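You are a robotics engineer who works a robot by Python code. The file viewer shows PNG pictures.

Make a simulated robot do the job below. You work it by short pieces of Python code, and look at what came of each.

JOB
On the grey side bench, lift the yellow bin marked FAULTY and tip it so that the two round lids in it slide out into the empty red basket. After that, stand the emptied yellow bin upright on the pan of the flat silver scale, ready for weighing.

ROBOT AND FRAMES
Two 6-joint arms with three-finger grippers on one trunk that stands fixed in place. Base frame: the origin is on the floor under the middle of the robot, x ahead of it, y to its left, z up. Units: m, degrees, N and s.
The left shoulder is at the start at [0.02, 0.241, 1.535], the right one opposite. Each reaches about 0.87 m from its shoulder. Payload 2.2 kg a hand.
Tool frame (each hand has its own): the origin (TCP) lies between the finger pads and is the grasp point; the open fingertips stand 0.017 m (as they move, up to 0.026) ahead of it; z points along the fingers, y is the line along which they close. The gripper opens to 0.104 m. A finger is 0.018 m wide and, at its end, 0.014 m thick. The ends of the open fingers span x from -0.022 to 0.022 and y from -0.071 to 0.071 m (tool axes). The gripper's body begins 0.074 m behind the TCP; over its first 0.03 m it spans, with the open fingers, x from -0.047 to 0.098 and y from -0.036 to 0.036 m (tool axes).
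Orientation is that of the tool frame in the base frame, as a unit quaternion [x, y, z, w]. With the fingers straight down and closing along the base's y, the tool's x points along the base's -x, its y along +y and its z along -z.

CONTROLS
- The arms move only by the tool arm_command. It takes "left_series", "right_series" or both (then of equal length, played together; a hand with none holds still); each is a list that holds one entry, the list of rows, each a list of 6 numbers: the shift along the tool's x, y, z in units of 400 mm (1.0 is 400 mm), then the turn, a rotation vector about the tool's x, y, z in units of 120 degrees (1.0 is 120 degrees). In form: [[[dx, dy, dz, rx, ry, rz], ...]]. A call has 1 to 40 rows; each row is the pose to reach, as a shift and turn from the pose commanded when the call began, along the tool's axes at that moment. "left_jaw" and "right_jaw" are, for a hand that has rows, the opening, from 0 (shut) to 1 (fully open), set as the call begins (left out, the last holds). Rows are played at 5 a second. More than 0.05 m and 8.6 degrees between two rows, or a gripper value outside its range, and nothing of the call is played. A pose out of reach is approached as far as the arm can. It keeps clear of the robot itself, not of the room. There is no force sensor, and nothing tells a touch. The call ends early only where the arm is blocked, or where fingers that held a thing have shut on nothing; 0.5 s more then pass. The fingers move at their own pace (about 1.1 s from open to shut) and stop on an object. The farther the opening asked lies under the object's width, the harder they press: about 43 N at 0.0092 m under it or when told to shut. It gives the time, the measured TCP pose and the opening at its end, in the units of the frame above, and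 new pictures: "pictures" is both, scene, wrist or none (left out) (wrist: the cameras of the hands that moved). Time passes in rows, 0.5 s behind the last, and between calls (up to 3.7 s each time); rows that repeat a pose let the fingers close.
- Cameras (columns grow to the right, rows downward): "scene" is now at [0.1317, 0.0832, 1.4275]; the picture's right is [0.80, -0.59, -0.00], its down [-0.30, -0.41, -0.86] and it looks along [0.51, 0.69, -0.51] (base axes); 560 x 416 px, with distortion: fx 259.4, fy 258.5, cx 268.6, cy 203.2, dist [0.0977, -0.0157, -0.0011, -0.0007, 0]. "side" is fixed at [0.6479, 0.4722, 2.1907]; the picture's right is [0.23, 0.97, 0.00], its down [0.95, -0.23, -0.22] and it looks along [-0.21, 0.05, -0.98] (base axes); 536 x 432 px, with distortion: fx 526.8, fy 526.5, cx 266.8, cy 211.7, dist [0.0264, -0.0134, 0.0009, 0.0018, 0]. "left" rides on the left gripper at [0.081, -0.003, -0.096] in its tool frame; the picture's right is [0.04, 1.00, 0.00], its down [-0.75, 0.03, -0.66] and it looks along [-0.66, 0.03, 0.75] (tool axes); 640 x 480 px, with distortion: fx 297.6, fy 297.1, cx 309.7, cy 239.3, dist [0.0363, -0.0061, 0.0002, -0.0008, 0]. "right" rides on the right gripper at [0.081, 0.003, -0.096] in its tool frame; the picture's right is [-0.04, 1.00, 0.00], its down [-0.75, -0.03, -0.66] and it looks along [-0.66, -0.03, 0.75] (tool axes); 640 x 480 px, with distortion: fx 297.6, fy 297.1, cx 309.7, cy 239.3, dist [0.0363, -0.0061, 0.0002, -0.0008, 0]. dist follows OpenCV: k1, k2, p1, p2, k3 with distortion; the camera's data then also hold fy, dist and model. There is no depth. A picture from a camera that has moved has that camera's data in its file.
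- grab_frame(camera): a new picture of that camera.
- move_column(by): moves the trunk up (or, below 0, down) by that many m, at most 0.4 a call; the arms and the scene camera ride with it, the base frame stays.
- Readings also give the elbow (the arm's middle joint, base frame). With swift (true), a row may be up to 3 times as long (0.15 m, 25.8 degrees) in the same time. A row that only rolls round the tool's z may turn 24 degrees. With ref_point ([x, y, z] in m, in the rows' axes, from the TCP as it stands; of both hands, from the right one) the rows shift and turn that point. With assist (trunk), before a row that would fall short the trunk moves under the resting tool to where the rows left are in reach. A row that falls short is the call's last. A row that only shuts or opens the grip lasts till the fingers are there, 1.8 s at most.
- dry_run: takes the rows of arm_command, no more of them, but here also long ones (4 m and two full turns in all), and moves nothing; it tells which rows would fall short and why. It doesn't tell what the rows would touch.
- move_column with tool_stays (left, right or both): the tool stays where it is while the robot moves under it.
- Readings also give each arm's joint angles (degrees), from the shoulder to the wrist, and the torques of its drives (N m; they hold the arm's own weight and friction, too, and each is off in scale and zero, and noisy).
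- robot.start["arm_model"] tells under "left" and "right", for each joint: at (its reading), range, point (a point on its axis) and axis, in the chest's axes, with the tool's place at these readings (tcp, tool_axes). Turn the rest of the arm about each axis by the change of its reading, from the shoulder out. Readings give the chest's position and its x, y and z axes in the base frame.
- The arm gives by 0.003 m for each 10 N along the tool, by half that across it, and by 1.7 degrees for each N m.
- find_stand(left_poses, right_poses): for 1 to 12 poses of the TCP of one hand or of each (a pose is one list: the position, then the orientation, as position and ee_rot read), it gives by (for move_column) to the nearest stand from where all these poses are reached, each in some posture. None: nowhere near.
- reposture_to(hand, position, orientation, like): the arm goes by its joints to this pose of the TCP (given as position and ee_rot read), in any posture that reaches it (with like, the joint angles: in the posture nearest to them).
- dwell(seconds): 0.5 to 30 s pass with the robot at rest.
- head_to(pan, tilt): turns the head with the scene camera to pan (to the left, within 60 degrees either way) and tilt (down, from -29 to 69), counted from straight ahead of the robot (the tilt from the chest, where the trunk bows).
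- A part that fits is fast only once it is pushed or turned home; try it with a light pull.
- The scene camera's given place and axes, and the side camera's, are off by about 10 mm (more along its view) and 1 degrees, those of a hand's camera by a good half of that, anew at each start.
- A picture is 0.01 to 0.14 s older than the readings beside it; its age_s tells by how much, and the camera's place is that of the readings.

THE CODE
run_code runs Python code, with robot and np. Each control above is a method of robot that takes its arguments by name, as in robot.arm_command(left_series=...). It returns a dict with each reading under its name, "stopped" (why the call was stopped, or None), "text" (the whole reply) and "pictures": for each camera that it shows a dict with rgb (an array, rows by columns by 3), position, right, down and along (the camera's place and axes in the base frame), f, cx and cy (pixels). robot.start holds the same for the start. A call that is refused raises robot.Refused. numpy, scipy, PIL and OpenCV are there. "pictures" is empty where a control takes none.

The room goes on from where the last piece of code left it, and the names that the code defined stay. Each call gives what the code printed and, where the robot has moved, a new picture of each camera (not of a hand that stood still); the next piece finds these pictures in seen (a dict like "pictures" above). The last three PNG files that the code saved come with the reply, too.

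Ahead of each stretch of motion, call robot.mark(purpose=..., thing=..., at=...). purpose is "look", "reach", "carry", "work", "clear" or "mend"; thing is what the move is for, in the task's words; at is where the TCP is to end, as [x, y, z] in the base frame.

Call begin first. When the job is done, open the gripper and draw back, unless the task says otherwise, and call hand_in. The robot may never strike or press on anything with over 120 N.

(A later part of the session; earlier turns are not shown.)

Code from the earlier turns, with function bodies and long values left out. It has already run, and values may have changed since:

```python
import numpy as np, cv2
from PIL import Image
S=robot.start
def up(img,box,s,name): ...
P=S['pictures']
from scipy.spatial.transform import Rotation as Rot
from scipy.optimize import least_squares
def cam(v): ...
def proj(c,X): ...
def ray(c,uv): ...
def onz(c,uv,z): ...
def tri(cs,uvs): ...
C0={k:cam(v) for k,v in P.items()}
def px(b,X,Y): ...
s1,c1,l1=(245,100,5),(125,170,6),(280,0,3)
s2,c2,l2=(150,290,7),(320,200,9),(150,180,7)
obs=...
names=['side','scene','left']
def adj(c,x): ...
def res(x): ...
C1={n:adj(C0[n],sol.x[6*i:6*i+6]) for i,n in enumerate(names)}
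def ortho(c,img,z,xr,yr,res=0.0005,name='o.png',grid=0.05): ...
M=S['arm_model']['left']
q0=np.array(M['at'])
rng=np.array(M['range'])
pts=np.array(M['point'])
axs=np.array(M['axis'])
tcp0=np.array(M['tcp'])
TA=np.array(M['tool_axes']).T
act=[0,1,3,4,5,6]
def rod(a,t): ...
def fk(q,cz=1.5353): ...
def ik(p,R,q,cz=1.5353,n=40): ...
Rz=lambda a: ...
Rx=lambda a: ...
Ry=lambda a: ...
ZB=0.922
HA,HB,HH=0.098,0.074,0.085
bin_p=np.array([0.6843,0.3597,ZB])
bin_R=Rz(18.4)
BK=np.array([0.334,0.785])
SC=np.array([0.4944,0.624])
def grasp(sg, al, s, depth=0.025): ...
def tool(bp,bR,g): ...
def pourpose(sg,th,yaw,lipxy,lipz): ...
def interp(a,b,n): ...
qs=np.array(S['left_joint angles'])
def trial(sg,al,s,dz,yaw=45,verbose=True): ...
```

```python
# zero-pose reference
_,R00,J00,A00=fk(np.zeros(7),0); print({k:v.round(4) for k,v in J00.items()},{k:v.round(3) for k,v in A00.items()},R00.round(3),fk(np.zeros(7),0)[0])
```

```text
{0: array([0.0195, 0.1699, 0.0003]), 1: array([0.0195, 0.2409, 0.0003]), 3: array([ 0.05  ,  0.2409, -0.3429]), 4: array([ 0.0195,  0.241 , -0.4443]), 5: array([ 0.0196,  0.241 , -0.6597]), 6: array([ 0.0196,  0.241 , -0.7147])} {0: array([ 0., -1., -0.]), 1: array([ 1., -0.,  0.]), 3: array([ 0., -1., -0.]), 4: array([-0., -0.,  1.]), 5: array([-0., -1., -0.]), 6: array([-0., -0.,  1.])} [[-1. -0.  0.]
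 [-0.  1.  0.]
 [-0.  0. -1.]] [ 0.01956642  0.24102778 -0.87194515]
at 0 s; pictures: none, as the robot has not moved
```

```python
def vRx(a):
    c,s=np.cos(a),np.sin(a);o=np.zeros_like(c);l=o+1;return np.stack([l,o,o,o,c,-s,o,s,c],-1).reshape(a.shape+(3,3))
def vRy(a):
    c,s=np.cos(a),np.sin(a);o=np.zeros_like(c);l=o+1;return np.stack([c,o,s,o,l,o,-s,o,c],-1).reshape(a.shape+(3,3))
def vRz(a):
    c,s=np.cos(a),np.sin(a);o=np.zeros_like(c);l=o+1;return np.stack([c,-s,o,s,c,o,o,o,l],-1).reshape(a.shape+(3,3))
R00=np.diag([-1.,1,-1]); L1,L2,OF,LT=0.3432,0.3168,0.0305,0.2122
l1,l2=np.hypot(L1,OF),np.hypot(L2,OF); e0=np.arctan(OF/L1)+np.arctan(OF/L2)
def aik(p,R,cz,br=-1):
    p=np.asarray(p);R=np.asarray(R)
    W=p-LT*R[...,:,2]; w=W-np.array([0.0195,0.2409,0]); w[...,2]-=cz
    d=np.linalg.norm(w,axis=-1)
    e=e0+np.arccos(np.clip((d*d-l1*l1-l2*l2)/(2*l1*l2),-1,1))
    x=OF+L2*np.sin(e)-OF*np.cos(e); dn=L1+L2*np.cos(e)+OF*np.sin(e)
    q2=np.arcsin(np.clip(w[...,1]/dn,-1,1))
    q1=np.arctan2(w[...,0],-w[...,2])-np.arctan2(x,dn*np.cos(q2))
    Ru=vRy(-q1)@vRx(q2); Rf=Ru@vRy(-e)
    E=Ru@np.array([OF,0,-L1])+np.array([0.0195,0.2409,0]);E[...,2]+=cz
    Q=np.swapaxes(Rf,-1,-2)@R@R00
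    b=np.arccos(np.clip(Q[...,2,2],-1,1))*(-br)
    sgn=-br
    q5=np.arctan2(sgn*Q[...,1,2],sgn*Q[...,0,2]); q7=np.arctan2(sgn*Q[...,2,1],-sgn*Q[...,2,0])
    q=np.degrees(np.stack([q1,q2,e,q5,-b,q7],-1))
    return q,l1+l2-d,dn-w[...,1],W,E
print(aik(np.array(S['left_position']),Rot.from_quat(S['left_ee_rot']).as_matrix(),1.5353))
# wall: outward normal angle in bin frame
def grasp2(wall,flip,al,s,depth=0.025):
    n=Rz(wall)[:,0]; t=Rz(wall)[:,1]; half=HA if wall%180==0 else HB
    a=np.radians(al); z=t*np.sin(a)+np.array([0,0,-np.cos(a)]); y=flip*n
    return n*(half-0.0015)+t*s+[0,0,HH-depth],np.array([np.cross(y,z),y,z]).T
def pour2(pw,th,psi,lipxy,lipz):
    half=HA if pw%180==0 else HB
    th=np.radians(np.asarray(th,float)); psi=np.radians(psi)+0*th
    R=vRz(psi)@vRy(th)@Rz(-pw); lip=Rz(pw)[:,0]*half+[0,0,HH]
    L=np.zeros(th.shape+(3,));L[...,:2]=lipxy;L[...,2]=lipz
    return L-R@lip,R
e1=np.array([1,1])/2**.5; e2=np.array([-1,1])/2**.5
def boxd(Pn,c,h):
    d=np.abs(Pn-c)-h; return np.linalg.norm(np.maximum(d,0),axis=-1)+np.minimum(d.max(-1),0)
def envd(Pw):
    Pn=np.stack([Pw[...,:2]@e1,Pw[...,:2]@e2,Pw[...,2]],-1)
    a=boxd(Pn,np.array([BK@e1,BK@e2,0.9]),np.array([0.14,0.098,0.098]))
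    b=boxd(Pn,np.array([0.63+0.4,-0.4,0.461]),np.array([0.4,1.04,0.461]))
    c=np.linalg.norm(Pw-np.array([0.275,1.01,1.28]),axis=-1)-0.09
    return np.minimum(np.minimum(a,b),c)
HS=np.array([[0,0,-0.105,0.05],[0,0,-0.15,0.045],[0,0,-0.212,0.055],[0.088,0,-0.107,0.028],[0,0,-0.04,0.03]])
def margins(p,R,cz):
    q,mr,ml,W,E=aik(p,R,cz)
    hp=p[:,None]+np.einsum('nij,kj->nki',R,HS[:,:3])
    cl=(envd(hp)-HS[:,3]).min(1)
    for t in (0.3,0.6,1): cl=np.minimum(cl,envd(W+(E-W)*t)-0.055)
    return np.stack([mr/0.001,(ml+0.003)/0.0007,115-np.abs(q[:,4]),164-np.abs(q[:,3]),172-np.abs(q[:,5]),q[:,1]+23,cl/0.002],-1),q
ths=np.array([40,60,80,100,112,125.])
def build(x,wall,flip,pw,pyaw):
    al,s,dz,psi,psi0,o1,o2,lz=x
    g=grasp2(wall,flip,al,s)
    dirv=np.array([np.cos(np.radians(psi)),np.sin(np.radians(psi))])
    lip=BK-0.025*dirv+o1*e1+o2*e2
    bp,bR=pour2(pw,ths,psi+psi0*(125-ths)/85,lip,np.maximum(lz,1.012+HH*np.cos(np.radians(ths))))
    bp=np.vstack([bin_p,bin_p+[0,0,0.06],bp,np.r_[SC+0.025*e1,0.942],np.r_[SC+0.025*e1,1.01]])
    bR=np.concatenate([[bin_R,bin_R],bR,[Rz(pyaw)]*2])
    return bp+bR@g[0],bR@g[1],1.5353+dz
from scipy.optimize import differential_evolution
import time
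def cost(x,*a):
    m,q=margins(*build(x,*a))
    m=np.minimum(m,20)
    return -m.min()-0.5*m.mean()+ (x[7]-1.01)*60+0.004*np.abs(np.diff(q,axis=0)).sum()
t0=time.time();RES=[]
for wall,pws in [(180,(90,-90)),(90,(0,180)),(-90,(0,180))]:
  for pw in pws:
    for flip in (1,-1):
        sm=0.03 if wall==180 else 0.05
        r=differential_evolution(cost,[(-42,42),(-sm,sm),(-0.4,0),(-120,240),(-50,50),(-0.04,0.03),(-0.01,0.01),(1.01,1.1)],args=(wall,flip,pw,45),maxiter=60,popsize=12,seed=1,polish=False)
        m,q=margins(*build(r.x,wall,flip,pw,45))
        RES.append((r.fun,wall,flip,pw,r.x))
        print(wall,pw,flip,round(r.fun,1),r.x.round(3).tolist(),m.min(0).round(0),round(time.time()-t0))
```

```text
(array([ -2.41715582,  83.79662032, 107.53752452,  83.35855208,
       -89.55983009,  17.43206508]), np.float64(0.223006570740934), np.float64(0.0016208993839116892), array([0.3597, 0.5161, 1.491 ]), array([0.04840879, 0.58209042, 1.49696116]))
180 90 1 -21.0 [7.229, 0.028, -0.067, -102.718, 5.236, -0.038, -0.01, 1.088] [ 20. 162.  20.  54.  49.  31.  20.] 3
180 90 -1 -19.8 [6.39, 0.03, -0.066, -111.476, 11.676, -0.035, -0.009, 1.1] [ 19. 141.  19.  57.  38.  31.  19.] 5
180 -90 1 -23.0 [17.555, -0.03, -0.059, -97.898, 48.716, 0.029, -0.008, 1.083] [21. 24. 23. 93. 49. 40. 20.] 8
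180 -90 -1 -26.7 [23.139, -0.023, -0.065, -101.177, 49.702, 0.027, -0.009, 1.019] [20. 22. 23. 85. 83. 41. 20.] 11
90 0 1 -26.4 [-12.765, 0.017, -0.171, -84.506, -19.332, -0.038, -0.008, 1.011] [22. 47. 21. 87. 25. 40. 21.] 14
90 0 -1 -7.3 [-18.089, 0.048, -0.182, -76.317, -41.987, -0.04, -0.009, 1.012] [ 4.  9. 17. 92.  3. 41. 14.] 16
90 180 1 -6.9 [-13.865, -0.018, -0.178, -51.118, -0.145, 0.03, -0.008, 1.066] [ 5. 17.  5. 64. 68. 39.  5.] 19
90 180 -1 -1.4 [-26.811, -0.046, -0.216, -43.042, -0.497, 0.028, -0.01, 1.036] [ 2. 24. -1. 47. -2. 40. -2.] 22
-90 0 1 -22.8 [41.81, -0.044, -0.003, -85.486, 49.973, 0.014, 0.002, 1.013] [18. 27. 26. 72. 18. 22. 22.] 25
-90 0 -1 -26.5 [23.413, -0.046, -0.052, -83.271, 41.843, 0.026, -0.006, 1.011] [ 20.  27.  21. 101.  89.  24.  21.] 27
-90 180 1 -11.4 [14.689, 0.009, -0.241, -68.098, 10.793, -0.04, -0.009, 1.051] [  8. 138.  11.  56.   7.  26.   7.] 31
-90 180 -1 -15.8 [20.536, 0.027, -0.269, -68.127, -6.576, -0.008, -0.007, 1.098] [ 14. 141.  14.  49.  68.  26.  14.] 33
at 0 s; pictures: none, as the robot has not moved
```

```python
np.set_printoptions(suppress=True,linewidth=160)
ths=np.array([40,60,80,100,112,125.,138])
for wall,pw,flip in [(-90,0,-1),(90,0,1),(180,-90,-1)]:
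    r=differential_evolution(cost,[(-35,35),(-0.03,0.03),(-0.3,0),(-140,-40),(-50,60),(-0.02,0.02),(-0.003,0.003),(1.012,1.1)],args=(wall,flip,pw,45),maxiter=150,popsize=15,seed=2,polish=False,tol=1e-4)
    pp,RR,cz=build(r.x,wall,flip,pw,45)
    m,q=margins(pp,RR,cz)
    print(wall,pw,flip,round(r.fun,1),r.x.round(3).tolist(),m.min(0).round(0))
    print(np.c_[q.round(0),aik(pp,RR,cz)[3].round(2),pp.round(2),m[:,[0,1,6]].round(0)])
```

```text
-90 0 -1 -26.1 [33.994, -0.029, -0.042, -76.902, 35.197, 0.02, -0.002, 1.012] [20. 25. 20. 86. 83. 23. 20.]
[[ 40.     0.    39.   -14.   -47.    25.     0.57   0.24   1.16   0.68   0.28   0.98  20.   868.    32.  ]
 [ 37.     0.    55.   -11.   -60.    21.     0.57   0.24   1.22   0.68   0.28   1.04  50.   784.    62.  ]
 [ -4.    78.    41.    78.   -78.   -89.     0.23   0.83   1.35   0.21   0.84   1.14  24.    25.    23.  ]
 [  0.    74.    55.    50.   -85.   -81.     0.29   0.77   1.34   0.23   0.84   1.15  49.    35.    20.  ]
 [  3.    64.    66.    20.   -92.   -78.     0.34   0.69   1.29   0.26   0.82   1.15  75.    75.    41.  ]
 [  2.    53.    72.   -11.   -95.   -79.     0.35   0.62   1.23   0.28   0.8    1.14  94.   136.    65.  ]
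 [  0.    47.    74.   -29.   -94.   -78.     0.35   0.58   1.18   0.28   0.78   1.14  98.   180.    56.  ]
 [ -1.    40.    71.   -49.   -91.   -75.     0.33   0.55   1.13   0.28   0.75   1.13  91.   242.    40.  ]
 [ -1.    34.    63.   -68.   -88.   -66.     0.31   0.53   1.06   0.28   0.74   1.12  69.   323.    20.  ]
 [ 21.    29.    63.     6.   -59.    39.     0.46   0.49   1.18   0.54   0.57   1.    69.   387.    42.  ]
 [ 20.    33.    75.    10.   -70.    39.     0.46   0.49   1.25   0.54   0.57   1.07 102.   303.    76.  ]]
90 0 1 -23.6 [-13.799, -0.002, -0.193, -82.374, -25.106, -0.02, -0.003, 1.054] [20. 48. 20. 71. 20. 40. 20.]
[[  55.     17.     41.      8.    -83.      6.      0.62    0.41    1.19    0.66    0.43    0.98   23.    618.     34.  ]
 [  57.     17.     48.      8.    -92.      6.      0.62    0.41    1.25    0.66    0.43    1.04   35.    583.     64.  ]
 [  51.     60.     39.     22.    -81.   -152.      0.39    0.77    1.31    0.41    0.86    1.12   20.    122.     38.  ]
 [  18.     69.     68.     24.    -75.   -120.      0.37    0.7     1.27    0.4     0.85    1.12   81.     52.     51.  ]
 [   8.     68.     81.      2.    -79.   -100.      0.38    0.63    1.23    0.39    0.83    1.14  120.     48.     66.  ]
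 [   9.     56.     81.    -30.    -83.    -95.      0.39    0.59    1.17    0.39    0.8     1.15  123.    106.     56.  ]
 [  12.     48.     76.    -51.    -83.    -92.      0.41    0.58    1.12    0.39    0.79    1.15  106.    165.     43.  ]
 [  17.     41.     65.    -72.    -83.    -85.      0.42    0.57    1.07    0.4     0.77    1.15   75.    247.     30.  ]
 [  25.     36.     47.    -93.    -86.    -74.      0.44    0.58    1.02    0.4     0.75    1.14   34.    345.     20.  ]
 [  28.     53.     61.     40.    -87.     22.      0.43    0.66    1.21    0.46    0.69    1.     64.    152.     21.  ]
 [  33.     57.     66.     42.    -95.     23.      0.43    0.66    1.28    0.46    0.69    1.07   76.    122.     47.  ]]
180 -90 -1 -22.8 [16.352, -0.03, -0.056, -107.025, 59.751, 0.02, -0.003, 1.077] [20. 20. 23. 77. 85. 40. 20.]
[[ 42.    17.    39.    29.   -81.   -87.     0.56   0.41   1.19   0.58   0.36   0.98  20.   627.    34.  ]
 [ 40.    18.    53.    30.   -92.   -81.     0.56   0.41   1.25   0.58   0.36   1.04  45.   553.    64.  ]
 [-11.    78.    59.    62.   -80.   -74.     0.28   0.76   1.32   0.22   0.83   1.12  58.    20.    29.  ]
 [-11.    77.    69.    38.   -84.   -74.     0.31   0.71   1.31   0.24   0.84   1.15  85.    23.    32.  ]
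 [-21.    77.    81.    17.   -84.   -67.     0.3    0.65   1.27   0.25   0.84   1.17 120.    20.    52.  ]
 [-29.    72.    86.   -12.   -84.   -60.     0.26   0.62   1.21   0.26   0.83   1.18 139.    32.    61.  ]
 [-30.    65.    84.   -34.   -81.   -56.     0.23   0.61   1.16   0.26   0.82   1.18 132.    56.    59.  ]
 [-28.    57.    76.   -59.   -77.   -46.     0.19   0.62   1.11   0.25   0.81   1.18 104.   107.    39.  ]
 [-20.    49.    58.   -87.   -76.   -26.     0.16   0.65   1.05   0.24   0.81   1.16  57.   189.    20.  ]
 [ 13.    49.    60.    63.   -77.   -70.     0.38   0.64   1.21   0.42   0.59   1.    61.   191.    27.  ]
 [ 10.    56.    71.    69.   -81.   -62.     0.38   0.64   1.27   0.42   0.59   1.07  89.   120.    56.  ]]
at 0 s; pictures: none, as the robot has not moved
```

```python
from scipy.interpolate import PchipInterpolator, CubicSpline
AL=32
G=grasp2(-90,-1,AL,-0.027,0.025)
def timed(ps,Rs,vl=0.036,va=6.5,ramp=3,ease=(True,True)):
    ps=np.asarray(ps);r=Rot.from_matrix(Rs)
    dl=np.linalg.norm(np.diff(ps,axis=0),axis=1); da=np.degrees((r[1:]*r[:-1].inv()).magnitude())
    c=np.r_[0,np.cumsum(np.maximum(np.maximum(dl/vl,da/va),1e-9))]
    n=1
    while True:
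        k=np.arange(n)+0.5
        v=np.ones(n)
        if ease[0]: v=np.minimum(v,k/ramp)
        if ease[1]: v=np.minimum(v,(n-k)/ramp)
        if v.sum()>=c[-1]:break
        n+=1
    s=np.clip(np.cumsum(v)/v.sum()*c[-1],0,c[-1])
    from scipy.spatial.transform import Slerp
    return np.stack([np.interp(s,c,ps[:,i]) for i in range(3)],1),Slerp(c,r)(s).as_matrix()
def rows_of(ps,Rs,base):
    p0,R0=base
    return [np.r_[R0.T@(p-p0)/0.4,np.degrees(Rot.from_matrix(R0.T@R).as_rotvec())/120].tolist() for p,R in zip(ps,Rs)]
def line(a,b,n=40):
    L=[a]+interp(a,b,n); return np.array([x[0] for x in L]),np.array([x[1] for x in L])
def meas(r): return np.array(r['left_position']),Rot.from_quat(r['left_ee_rot']).as_matrix()
gp=tool(bin_p,bin_R,G); pre=(gp[0]-0.095*gp[1][:,2],gp[1])
st=meas(S); st=(st[0]-[0,0,0.06],st[1])
def approach(st):
    t=np.linspace(0,1,60)[:,None]
    c=pre[0]-0.10*gp[1][:,2]
    ps=(1-t)**2*st[0]+2*t*(1-t)*c+t**2*pre[0]
    d=np.r_[0,np.cumsum(np.linalg.norm(np.diff(ps,axis=0),axis=1))];d/=d[-1]
    rv=Rot.from_matrix(pre[1]@st[1].T).as_rotvec()
    return timed(ps,Rot.from_rotvec(d[:,None]*rv).as_matrix()@st[1])
ps,Rs=approach(st)
m,q=margins(ps,Rs,1.4753); print(np.c_[ps.round(3),q.round(0),m[:,[0,1,6]].round(0)])
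print(gp[0],pre[0])
print('grey lid',tri([C1['side'],C1['left']],[px(s2,401,378),px(l2,452,360)]))
```

```text
[[   0.363    0.512    1.218    1.      79.     108.      80.     -94.      18.     224.      11.     128.   ]
 [   0.374    0.499    1.214    6.      71.     109.      73.    -100.      19.     227.      25.     130.   ]
 [   0.393    0.477    1.208   12.      61.     109.      64.    -107.      20.     231.      51.     134.   ]
 [   0.415    0.452    1.2     16.      51.     110.      54.    -112.      20.     233.      87.     141.   ]
 [   0.437    0.426    1.192   19.      42.     110.      45.    -114.      19.     233.     127.     140.   ]
 [   0.46     0.402    1.183   21.      34.     109.      35.    -115.      17.     229.     173.     136.   ]
 [   0.483    0.377    1.173   23.      27.     108.      25.    -114.      15.     223.     223.     131.   ]
 [   0.506    0.354    1.162   24.      20.     105.      16.    -112.      13.     213.     279.     125.   ]
 [   0.529    0.331    1.15    25.      13.     102.       9.    -107.      12.     200.     340.     119.   ]
 [   0.553    0.309    1.137   26.       8.      98.       2.    -102.      12.     184.     407.     112.   ]
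 [   0.577    0.29     1.121   26.       4.      93.      -3.     -95.      12.     165.     480.     103.   ]
 [   0.601    0.274    1.101   27.       1.      87.      -7.     -88.      14.     142.     556.      93.   ]
 [   0.62     0.266    1.081   28.      -1.      81.     -10.     -81.      17.     121.     619.      83.   ]
 [   0.631    0.266    1.067   29.      -1.      77.     -11.     -76.      18.     108.     652.      75.   ]
 [   0.634    0.266    1.063   29.      -1.      76.     -11.     -75.      19.     104.     662.      72.   ]]
[0.6815649  0.28238397 0.982     ] [0.63379627 0.26649346 1.06256457]
Traceback (most recent call last):
  File "code10", line 38, in <module>
    print('grey lid',tri([C1['side'],C1['left']],[px(s2,401,378),px(l2,452,360)]))
                                                                 ~~^^^^^^^^^^^^
  File "code3", line 22, in px
    def px(b,X,Y): return (b[0]+X/b[2]-0.5,b[1]+Y/b[2]-0.5)
                           ~^^^
IndexError: invalid index to scalar variable.
at 0 s; pictures: none, as the robot has not moved
```

```python
def approach(st):
    t=np.linspace(0,1,60)[:,None]
    c=pre[0]-0.08*gp[1][:,2]
    ps=(1-t)**2*st[0]+2*t*(1-t)*c+t**2*pre[0]
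    d=np.r_[0,np.cumsum(np.linalg.norm(np.diff(ps,axis=0),axis=1))];d/=d[-1]
    d=1-(1-d)**2.2
    rv=Rot.from_matrix(pre[1]@st[1].T).as_rotvec()
    return timed(ps,Rot.from_rotvec(d[:,None]*rv).as_matrix()@st[1])
ps,Rs=approach(st)
m,q=margins(ps,Rs,1.4753); print(m.min(0).round(0))
assert m[:,2].min()>4
robot.mark(purpose='reach',thing='yellow bin marked FAULTY',at=gp[0].round(3).tolist())
r=robot.move_column(by=-0.06); print(r['text'])
cur=meas(r)
ps,Rs=approach(cur)
rows=rows_of(ps,Rs,cur)
d=robot.dry_run(left_series=[rows]); print(d)
```

```text
[104.   8.  10.  83. 145.  22.  72.]
clock: 1.3
left_position: [0.3594, 0.5173, 1.219]
left_ee_rot: [0.0, 1.0, 0.0, 0.0]
left_opening: 0.1038
left_joint angles: [-5.2, 87.6, 0.0, 107.9, 86.1, -85.7, 17.9]
left_joint torques: [7.97, 14.82, 0.9, -0.13, 0.09, -0.18, 0.05]
left_elbow: [0.0481, 0.5841, 1.4586]
right_position: [0.516, -0.2406, 1.0557]
right_ee_rot: [0.0, 1.0, 0.0, 0.001]
right_opening: 0.1037
right_joint angles: [28.1, -0.1, 0.0, 82.8, -0.1, -110.7, 0.0]
right_joint torques: [19.13, -1.69, -2.02, 7.46, -0.05, -0.28, -0.17]
right_elbow: [0.2086, -0.2408, 1.1851]
trunk travel left (down, up): [-0.667, 0.075]
chest position: [0.0011, -0.0003, 1.4747]
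chest axes: [[1.0, 0.0, -0.0015], [0.0, 1.0, -0.0001], [0.0015, 0.0001, 1.0]]
head pan, tilt: [53.6, 30.8]
{'stopped': None, 'text': 'every row is in reach', 'every row is in reach': '', 'pictures': {}}
at 1 s; pictures: scene, right, left, side
```

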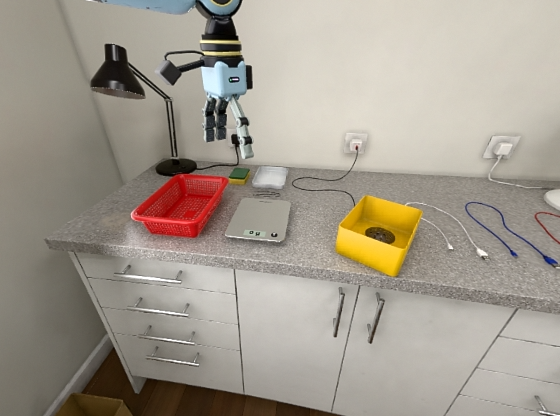

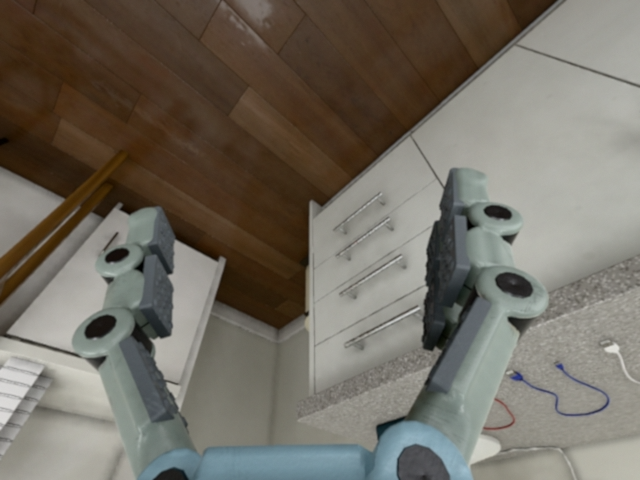

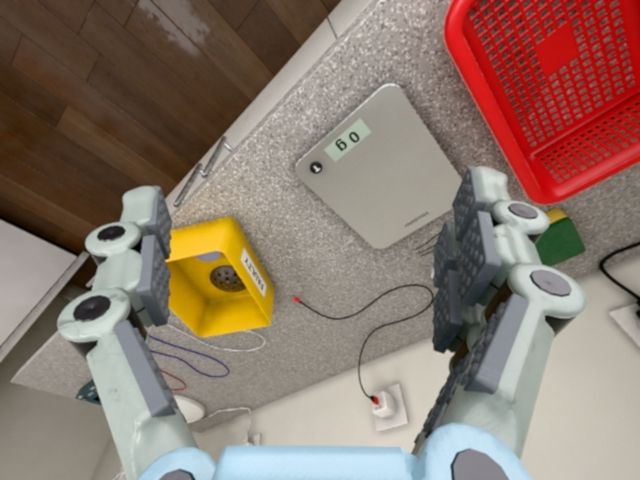

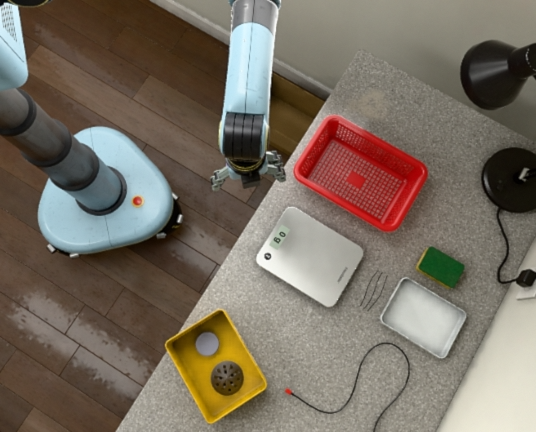

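```python
P1=dict(seen)
r=robot.arm_command(left_series=[rows],left_jaw=0.4); print(r['text'])
cur=(ps[-1],Rs[-1])
def err(r):
    m=meas(r); print('err',(m[0]-cur[0]).round(4),np.degrees(Rot.from_matrix(m[1]@cur[1].T).as_rotvec()).round(2))
err(r)
```

```text
clock: 4.8
left_position: [0.6329, 0.2642, 1.0621]
left_ee_rot: [-0.154, 0.949, 0.043, 0.272]
left_opening: 0.0413
left_joint angles: [28.9, -1.6, 0.0, 76.7, -11.5, -75.1, 18.8]
left_joint torques: [17.0, -0.28, 0.86, 9.37, -0.05, 0.78, -0.06]
left_elbow: [0.2129, 0.2327, 1.1886]
right_position: [0.5157, -0.2431, 1.0564]
right_ee_rot: [0.0, 1.0, 0.0, 0.001]
right_opening: 0.1037
right_joint angles: [28.0, 0.0, 0.0, 83.0, 0.0, -110.9, 0.0]
right_joint torques: [20.52, -0.73, -1.69, 7.57, -0.09, -0.29, -0.17]
right_elbow: [0.2077, -0.238, 1.185]
left joints allow a turn about the tool's z of: [190.0, -150.0]
trunk travel left (down, up): [-0.667, 0.075]
chest position: [0.0015, -0.0, 1.4721]
chest axes: [[1.0, 0.0, -0.0017], [0.0, 1.0, 0.0], [0.0017, 0.0, 1.0]]
head pan, tilt: [53.6, 30.8]
err [-0.0009 -0.0023 -0.0005] [-0.13 -0.01 -0.  ]
at 5 s; pictures: scene, left, side
```

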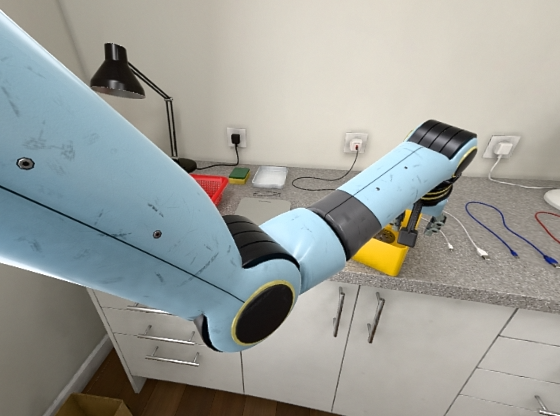

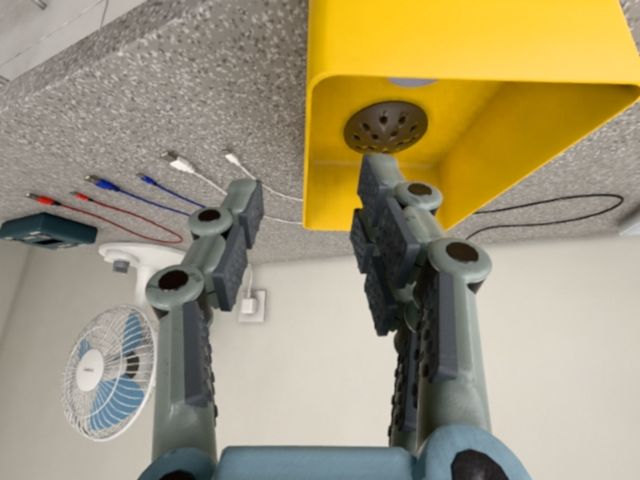

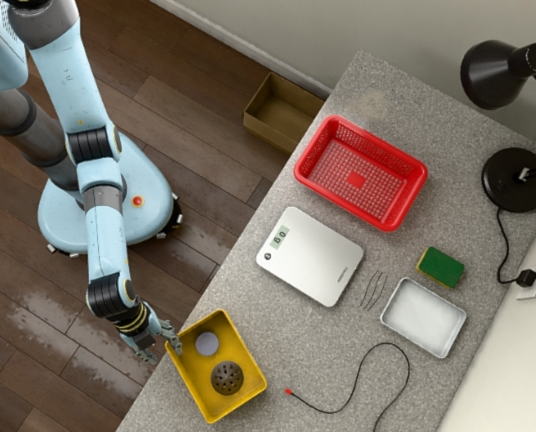

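```python
P2=dict(seen)
def camfix(v,n):
    c=cam(v); dR=C0[n]['R'].T@C1[n]['R']; dp=C0[n]['R'].T@(C1[n]['p']-C0[n]['p'])
    c['p']=c['p']+c['R']@dp; c['R']=c['R']@dR; return c
def rrect(a,b,r,z,n=8):
    o=[]
    for k,(sx,sy) in enumerate([(1,1),(-1,1),(-1,-1),(1,-1)]):
        for t in np.linspace(0,np.pi/2,n)+k*np.pi/2: o.append([sx*(a-r)+r*np.cos(t),sy*(b-r)+r*np.sin(t),z])
    o=np.array(o+o[:1]); 
    return np.concatenate([np.linspace(o[i],o[i+1],max(2,int(np.linalg.norm(o[i+1]-o[i])/0.005))) for i in range(len(o)-1)])
def overlay(v,n,curves,name,s=2,box=None):
    c=camfix(v,n); img=v['rgb']; 
    if box is None: box=(0,0,img.shape[1],img.shape[0])
    im=cv2.resize(img[box[1]:box[3],box[0]:box[2]],None,fx=s,fy=s,interpolation=cv2.INTER_CUBIC)
    for cu,col in zip(curves,[(255,0,255),(0,0,255),(0,255,0),(255,0,0)]*3):
        Y=(cu-c['p'])@c['R']; ok=(Y[:,2]>0.01)&(np.linalg.norm(Y[:,:2],axis=1)<1.5*Y[:,2])
        if not ok.any(): continue
        uv=(proj(c,cu[ok])-box[:2]+0.5)*s-0.5
        for a in uv: cv2.circle(im,(int(round(a[0])),int(round(a[1]))),1,col,-1)
    Image.fromarray(im).save(name)
def bincurves(bp,bR): return [bp+rrect(HA,HB,0.012,HH)@bR.T,bp+rrect(HA,HB,0.012,0)@bR.T]
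overlay(P2['left'],'left',bincurves(bin_p,bin_R),'a.png')
overlay(P1['left'],'left',bincurves(bin_p,bin_R),'b.png',6,(140,200,300,350))
overlay(P1['scene'],'scene',bincurves(bin_p,bin_R),'c.png',8,(320,185,440,290))
```

```text
at 5 s; pictures: a.png, b.png, c.png
```

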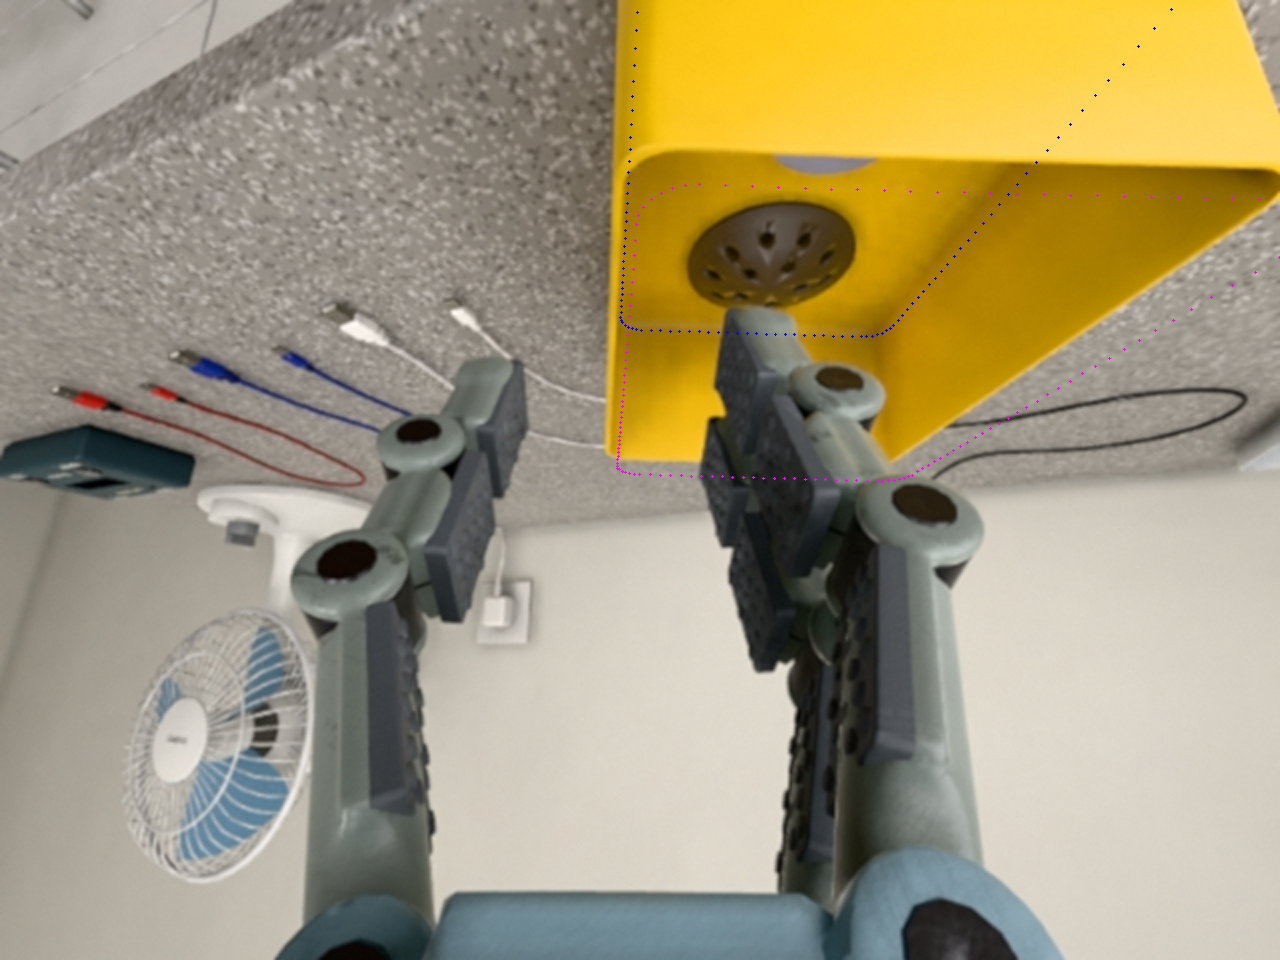

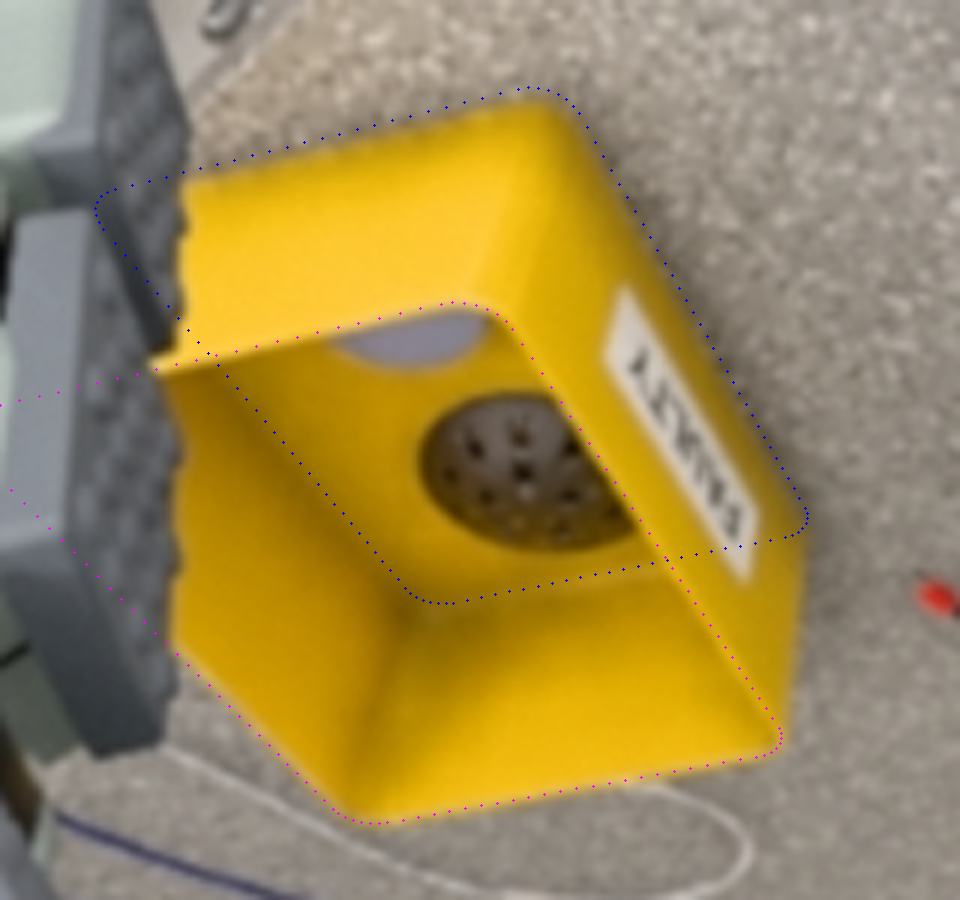

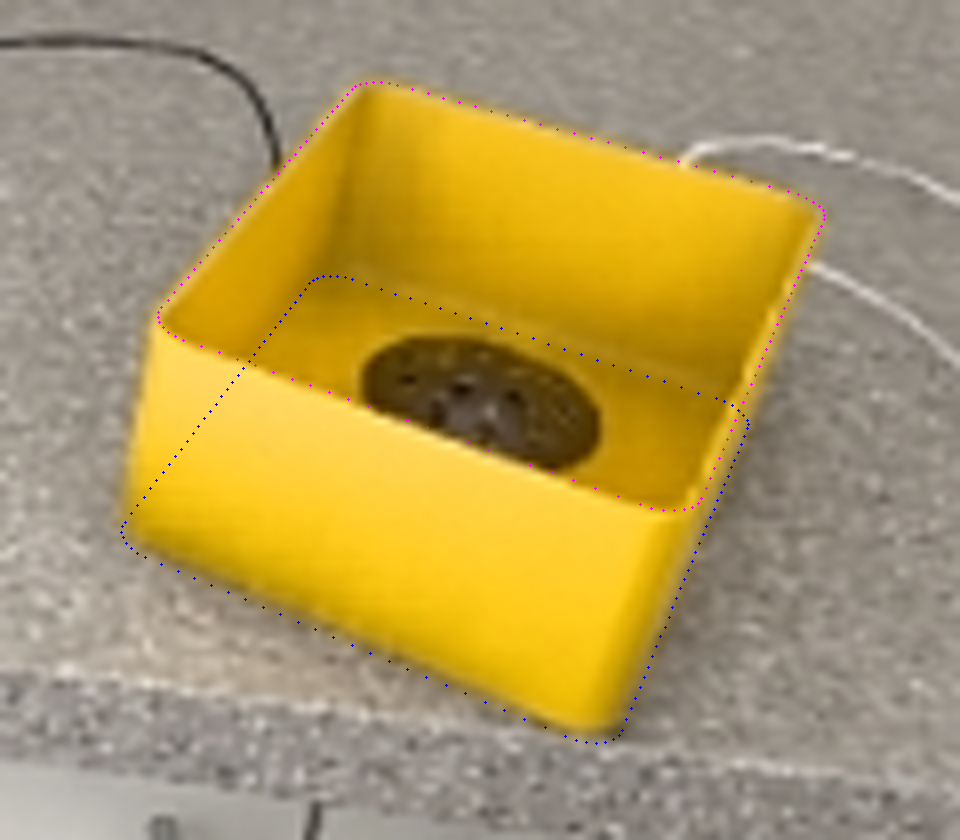

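```python
from scipy.ndimage import map_coordinates
def yel(img): 
    f=img.astype(float); return (f[...,0]+f[...,1])/2-f[...,2]
def edgepts(img,p0,p1,n=8,w=4,f=None):
    F=yel(img) if f is None else f
    p0=np.array(p0,float);p1=np.array(p1,float);d=(p1-p0)/np.linalg.norm(p1-p0);nn=np.array([-d[1],d[0]]);o=[]
    ts=np.linspace(-w,w,81)
    for t in np.linspace(0,1,n):
        c=p0+(p1-p0)*t
        v=sum(map_coordinates(F,(c+k*d+ts[:,None]*nn)[:,::-1].T,order=1) for k in (-2,-1,0,1,2))
        g=np.abs(np.gradient(v));g=np.maximum(g-0.3*g.max(),0)
        o.append(c+nn*(g@ts)/g.sum())
    return np.array(o)
# edges: (view, cam, axis, sign, inset, pts)
def model_seg(v,n,ax,sg,lo=-0.7,hi=0.7):
    e=np.array([[sg*HA,lo*HB,HH],[sg*HA,hi*HB,HH]]) if ax==0 else np.array([[lo*HA,sg*HB,HH],[hi*HA,sg*HB,HH]])
    return proj(camfix(v,n),bin_p+e@bin_R.T)
ED=[]
for ax,sg in [(0,1),(0,-1),(1,1),(1,-1)]:
    if (ax,sg)!=(0,1): ED.append((P['side'],'side',ax,sg,0,edgepts(P['side']['rgb'],*model_seg(P['side'],'side',ax,sg),n=4,w=2.5)))
for PP in (P,P1):
    for ax,sg in [(0,1),(1,1)]: ED.append((PP['scene'],'scene',ax,sg,0,edgepts(PP['scene']['rgb'],*model_seg(PP['scene'],'scene',ax,sg),n=3,w=2.5)))
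    ED.append((PP['left'],'left',0,1,0,edgepts(PP['left']['rgb'],*model_seg(PP['left'],'left',0,1),n=3,w=3)))
    ED.append((PP['left'],'left',1,-1,0,edgepts(PP['left']['rgb'],*model_seg(PP['left'],'left',1,-1,0.1,0.7),n=3,w=3)))
im=P2['left']['rgb']
ED.append((P2['left'],'left',0,-1,0.0025,edgepts(im,(345,75),(600,84),n=4,f=im[...,0].astype(float))))
ED.append((P2['left'],'left',1,1,0,edgepts(im,(625,107),(485,205),n=4)))
ED.append((P2['left'],'left',0,1,0,edgepts(im,(318,229),(342,230),n=3)))
ED.append((P2['left'],'left',1,-1,0,edgepts(im,(303,215),(303,210),n=2)))
ED=[e for e in ED if not (e[1]=='side' and (e[2],e[3])==(1,1))]
obsv={k:[(P[c],c,uv) for c,uv in o.items()] for k,o in obs.items() if k not in('lid',)}
def blob(img,c,rad,f):
    x0,y0=int(c[0])-rad,int(c[1])-rad; a=f(img[y0:y0+2*rad+1,x0:x0+2*rad+1].astype(float)); a=np.maximum(a-0.5*(a.max()+np.median(a)),0)
    yy,xx=np.mgrid[:a.shape[0],:a.shape[1]]; return np.array([x0+(xx*a).sum()/a.sum(),y0+(yy*a).sum()/a.sum()])
blue=lambda a:a[...,2]-a[...,0]
obsv['blue1']=[(P2['left'],'left',blob(im,(105,184),14,blue)),(P['scene'],'scene',blob(P['scene']['rgb'],(536,279),7,blue)),(P1['scene'],'scene',blob(P1['scene']['rgb'],(550,262),7,blue))]
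obsv['blue2']=[(P2['left'],'left',blob(im,(147,179),9,blue)),(P['scene'],'scene',blob(P['scene']['rgb'],(502,271),5,blue)),(P1['scene'],'scene',blob(P1['scene']['rgb'],(513,255),5,blue))]
obsv['tare'].append((P1['left'],'left',np.array([316,167.3])))
keys=list(obsv)
def camx(v,x):
    c=cam(v);c['p']=c['p']+c['R']@x[:3];c['R']=c['R']@Rot.from_rotvec(x[3:]).as_matrix();return c
def linedist(c,A,B,uvs):
    n=np.cross(A-c['p'],B-c['p']);n/=np.linalg.norm(n)
    return np.array([ray(c,u)@n for u in uvs])*c['K'][0,0]
def res2(x,verb=False):
    r=[];cx={n:x[6*i:6*i+6] for i,n in enumerate(names)}
    for n in names:
        f=0.55 if n=='left' else 1
        r+=list(cx[n][:3]/(np.array([0.006,0.006,0.01])*f)); r+=list(cx[n][3:]/np.radians(0.6*f))
    bx,by,yaw,zt,a,b=x[18:24];R=Rz(yaw)
    for v,n,ax,sg,ins,uvs in ED:
        e=np.array([[sg*(a-ins),-b,0],[sg*(a-ins),b,0]]) if ax==0 else np.array([[-a,sg*(b-ins),0],[a,sg*(b-ins),0]])
        e=e@R.T+[bx,by,zt]; d=linedist(camx(v,cx[n]),e[0],e[1],uvs); r+=list(d/0.7)
        if verb: print(n,ax,sg,d.round(1))
    for j,k in enumerate(keys):
        X=x[24+3*j:27+3*j]
        rr=[(proj(camx(v,cx[n]),X)[0]-uv) for v,n,uv in obsv[k]]
        r+=list(np.concatenate(rr)/(1.0 if 'blue' in k else 0.5))
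        if verb: print(k,X.round(4),np.round(rr,1).tolist())
    return np.array(r)
x0=np.r_[np.zeros(18),0.6843,0.3597,18.4,1.005,HA,HB,np.concatenate([tri([cam(v) for v,n,uv in obsv[k]],[uv for v,n,uv in obsv[k]]) for k in keys])]
so=least_squares(res2,x0,x_scale='jac');print(so.cost);res2(so.x,True);print(so.x[:18].reshape(3,6).round(4),so.x[18:24].round(4))
print(np.sqrt(np.diag(np.linalg.inv(so.jac.T@so.jac)))[18:27].round(4))
```

```text
13.025593481949734
side 0 -1 [ 0.1 -0.  -0.  -0.2]
side 1 -1 [ 0.2  0.  -0.  -0.1]
scene 0 1 [-0.1 -0.   0. ]
scene 1 1 [-0.1 -0.  -0. ]
left 0 1 [-0.   0.1 -0. ]
left 1 -1 [0.1 0.1 0.1]
scene 0 1 [0.1 0.1 0.1]
scene 1 1 [-0.1 -0.  -0.1]
left 0 1 [-0.  -0.   0.1]
left 1 -1 [-0.  -0.1 -0. ]
left 0 -1 [-0.3  0.2  0.1  0.1]
left 1 1 [ 0.1  0.1  0.  -0.2]
left 0 1 [-0.1  0.  -0.1]
left 1 -1 [-0.1 -0. ]
tare [0.4786 0.5302 0.9318] [[0.7, -0.1], [0.1, -0.2], [0.2, 0.1], [-0.6, -0.2]]
d_nl [0.4108 0.5822 0.9286] [[-0.5, 0.0], [0.2, 0.1], [0.4, 0.1]]
d_fl [0.4263 0.5976 0.9306] [[0.3, -0.3], [-0.0, 0.2], [-0.2, 0.1]]
d_fr [0.4682 0.5555 0.9321] [[0.3, -0.2], [0.5, -0.1], [-0.1, -0.2]]
d_nr [0.4522 0.5391 0.9291] [[-0.1, 0.2], [0.1, -0.2], [0.0, -0.2]]
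bsq [0.3377 0.7924 0.9144] [[-0.2, 0.1], [-0.5, 0.2], [0.1, 0.2]]
logo [0.5637 0.6935 0.931 ] [[-0.1, 0.2], [-0.4, -0.0], [0.0, 0.0]]
A [0.5804 0.3979 0.9967] [[-0.4, -0.2], [0.0, 0.2], [0.3, 0.2]]
B [0.6251 0.2622 0.996 ] [[-0.1, 0.1], [-0.2, -0.0]]
C [0.8073 0.3225 0.9955] [[0.0, 0.2], [-0.3, -0.0], [-0.2, -0.0]]
D [0.7635 0.457  0.9955] [[-0.0, -0.1], [0.5, -0.4], [0.2, -0.3]]
plug [0.7928 0.5033 0.9154] [[0.1, -0.0], [-0.1, -0.0]]
blue1 [0.9664 0.0919 0.914 ] [[0.0, 0.2], [-0.0, 0.1], [-0.0, 0.2]]
blue2 [0.9324 0.1463 0.9127] [[0.0, 0.1], [0.1, 0.0], [-0.1, 0.1]]
[[ 0.0025 -0.0018 -0.0073  0.0029  0.0089 -0.0056]
 [ 0.0042  0.0008 -0.0071  0.004  -0.0074 -0.006 ]
 [ 0.0005  0.0007  0.0081  0.0047  0.0001  0.0075]] [ 0.6941  0.36   18.1291  0.9945  0.1016  0.0756]
[0.0024 0.0033 0.3621 0.003  0.0011 0.0008 0.0028 0.0031 0.0041]
at 5 s; pictures: none, as the robot has not moved
```

```python
CX={n:so.x[6*i:6*i+6] for i,n in enumerate(names)}
def camfix(v,n): return camx(v,CX[n])
C2={n:camfix(P[n],n) for n in names}
ZB=0.910;HH=0.0845;HA,HB=0.1016,0.0756
bin_p=np.array([0.6941,0.360,ZB]);bin_R=Rz(18.13)
cs=[]
for nm,a,b in [('NL',(430,85),(80,385)),('NR',(250,375),(455,425)),('FR',(730,652),(625,145)),('FL',(908,345),(335,120))]:
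    X=tri([C2['side'],C2['scene']],[px(s1,*a),px(c1,*b)]);cs.append(X); print(nm,X.round(3))
print(np.mean(cs,0))
ZS=0.9305
SC=onz(C2['side'],proj(C1['side'],[0.4944,0.624,0.942])[0],ZS)[:2];BK=np.array([0.338,0.791]);ZK=0.987
print(SC)
overlay(P2['left'],'left',bincurves(bin_p,bin_R),'a.png')
print('grey lid',tri([C2['side'],C2['left']],[px(s2,401,378),px((150,180,7),452,360)]))
def envd(Pw):
    Pn=np.stack([Pw[...,:2]@e1,Pw[...,:2]@e2,Pw[...,2]],-1)
    a=boxd(Pn,np.array([BK@e1,BK@e2,0.9]),np.array([0.142,0.1,ZK-0.9]))
    b=boxd(Pn,np.array([0.63+0.4,-0.4,0.455]),np.array([0.4,1.04,0.455]))
    c=np.linalg.norm(Pw-np.array([0.275,1.015,1.275]),axis=-1)-0.09
    return np.minimum(np.minimum(a,b),c)
G=grasp2(-90,-1,AL,-0.028,0.023)
gp=tool(bin_p,bin_R,G); print(gp[0], gp[1].T@(gp[0]-meas(r)[0]))
print(margins(gp[0][None],gp[1][None],1.472))
```

```text
NL [0.185 0.758 0.986]
NR [0.309 0.636 0.983]
FR [0.494 0.82  0.988]
FL [0.368 0.946 0.988]
[0.33880298 0.7900527  0.98629474]
[0.50092919 0.62851833]
grey lid [0.64641396 0.34559252 0.93043776]
[0.69054812 0.28086597 0.9715    ] [-0.00284852 -0.00210004  0.10861352]
(array([[ 13.91474326, 886.57920864,  66.93044309, 151.7995206 , 148.36675659,  23.45783358,  32.71096192]]), array([[ 44.02078962,   0.45783358,  34.11833029, -12.2004794 , -48.06955691,  23.63324341]]))
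at 5 s; pictures: a.png
```

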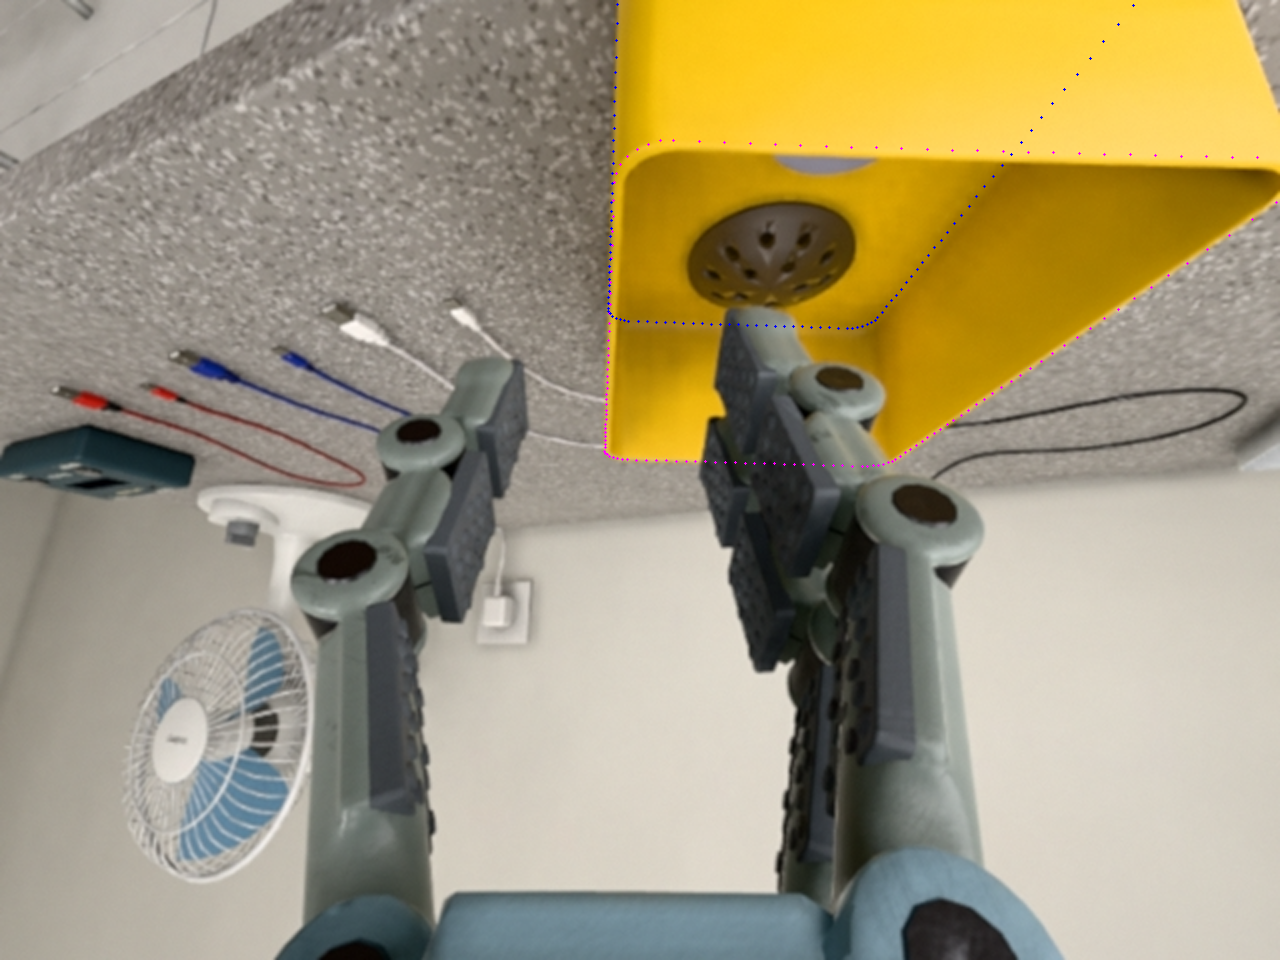

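```python
cur=(meas(r)[0],cur[1])
def go(ps,Rs,jaw=None,dry=True,**k):
    global cur,r
    rows=rows_of(ps,Rs,cur)
    if dry:
        d=robot.dry_run(left_series=[rows]); 
        assert 'every row is in reach' in d['text'],d['text']
    if jaw is not None:k['left_jaw']=jaw
    r=robot.arm_command(left_series=[rows],**k)
    cur=(np.array(ps[-1]),np.array(Rs[-1]))
    print('stopped',r['stopped'],'|',' | '.join(l for l in r['text'].split('\n') if not l.startswith(('right','head','chest axes','trunk'))));err(r)
    return r
go(*timed(*line(cur,gp),vl=0.022,ramp=2));
```

```text
stopped None | clock: 6.7 | left_position: [0.6906, 0.2809, 0.9723] | left_ee_rot: [-0.151, 0.95, 0.042, 0.27] | left_opening: 0.0413 | left_joint angles: [43.9, 0.5, 0.0, 34.4, -11.9, -48.3, 23.4] | left_joint torques: [20.05, -0.01, 0.86, 8.34, -0.14, 0.79, 0.13] | left_elbow: [0.2799, 0.2423, 1.2484] | left joints allow a turn about the tool's z of: [190.0, -140.0] | chest position: [0.0014, 0.0001, 1.4721]
err [0.0001 0.     0.0008] [-0.18  0.24 -0.1 ]
at 7 s; pictures: scene, left, side
```

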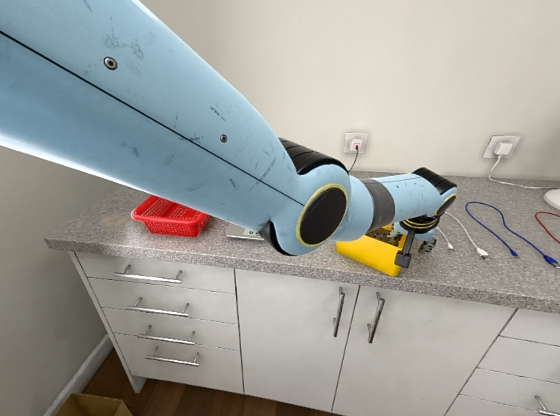

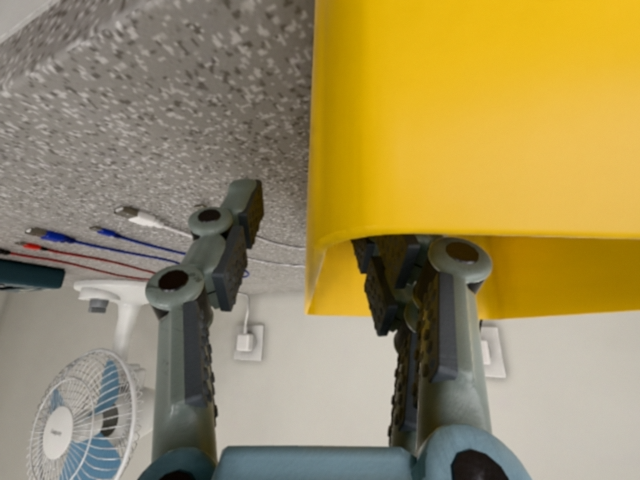

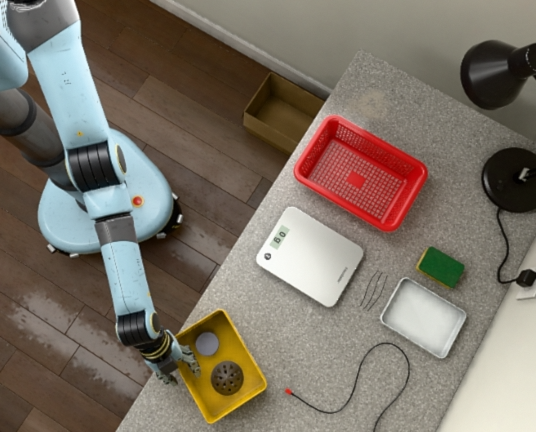

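```python
P3=dict(seen); r3=r
overlay(P3['left'],'left',bincurves(bin_p,bin_R),'a.png')
go([cur[0]],[cur[1]],jaw=0.0,dry=False);
```

```text
stopped None | clock: 8.0 | left_position: [0.6919, 0.2815, 0.9703] | left_ee_rot: [-0.152, 0.95, 0.042, 0.27] | left_opening: 0.0038 | left_joint angles: [44.0, 0.6, 0.0, 34.2, -11.8, -48.2, 23.4] | left_joint torques: [21.44, 0.05, 1.13, 9.25, -0.13, 0.87, 0.05] | left_elbow: [0.2795, 0.2441, 1.2464] | left joints allow a turn about the tool's z of: [190.0, -150.0] | chest position: [0.0018, 0.0001, 1.4721]
err [ 0.0014  0.0006 -0.0012] [-0.21  0.23  0.01]
at 8 s; pictures: scene, left, side, a.png
```

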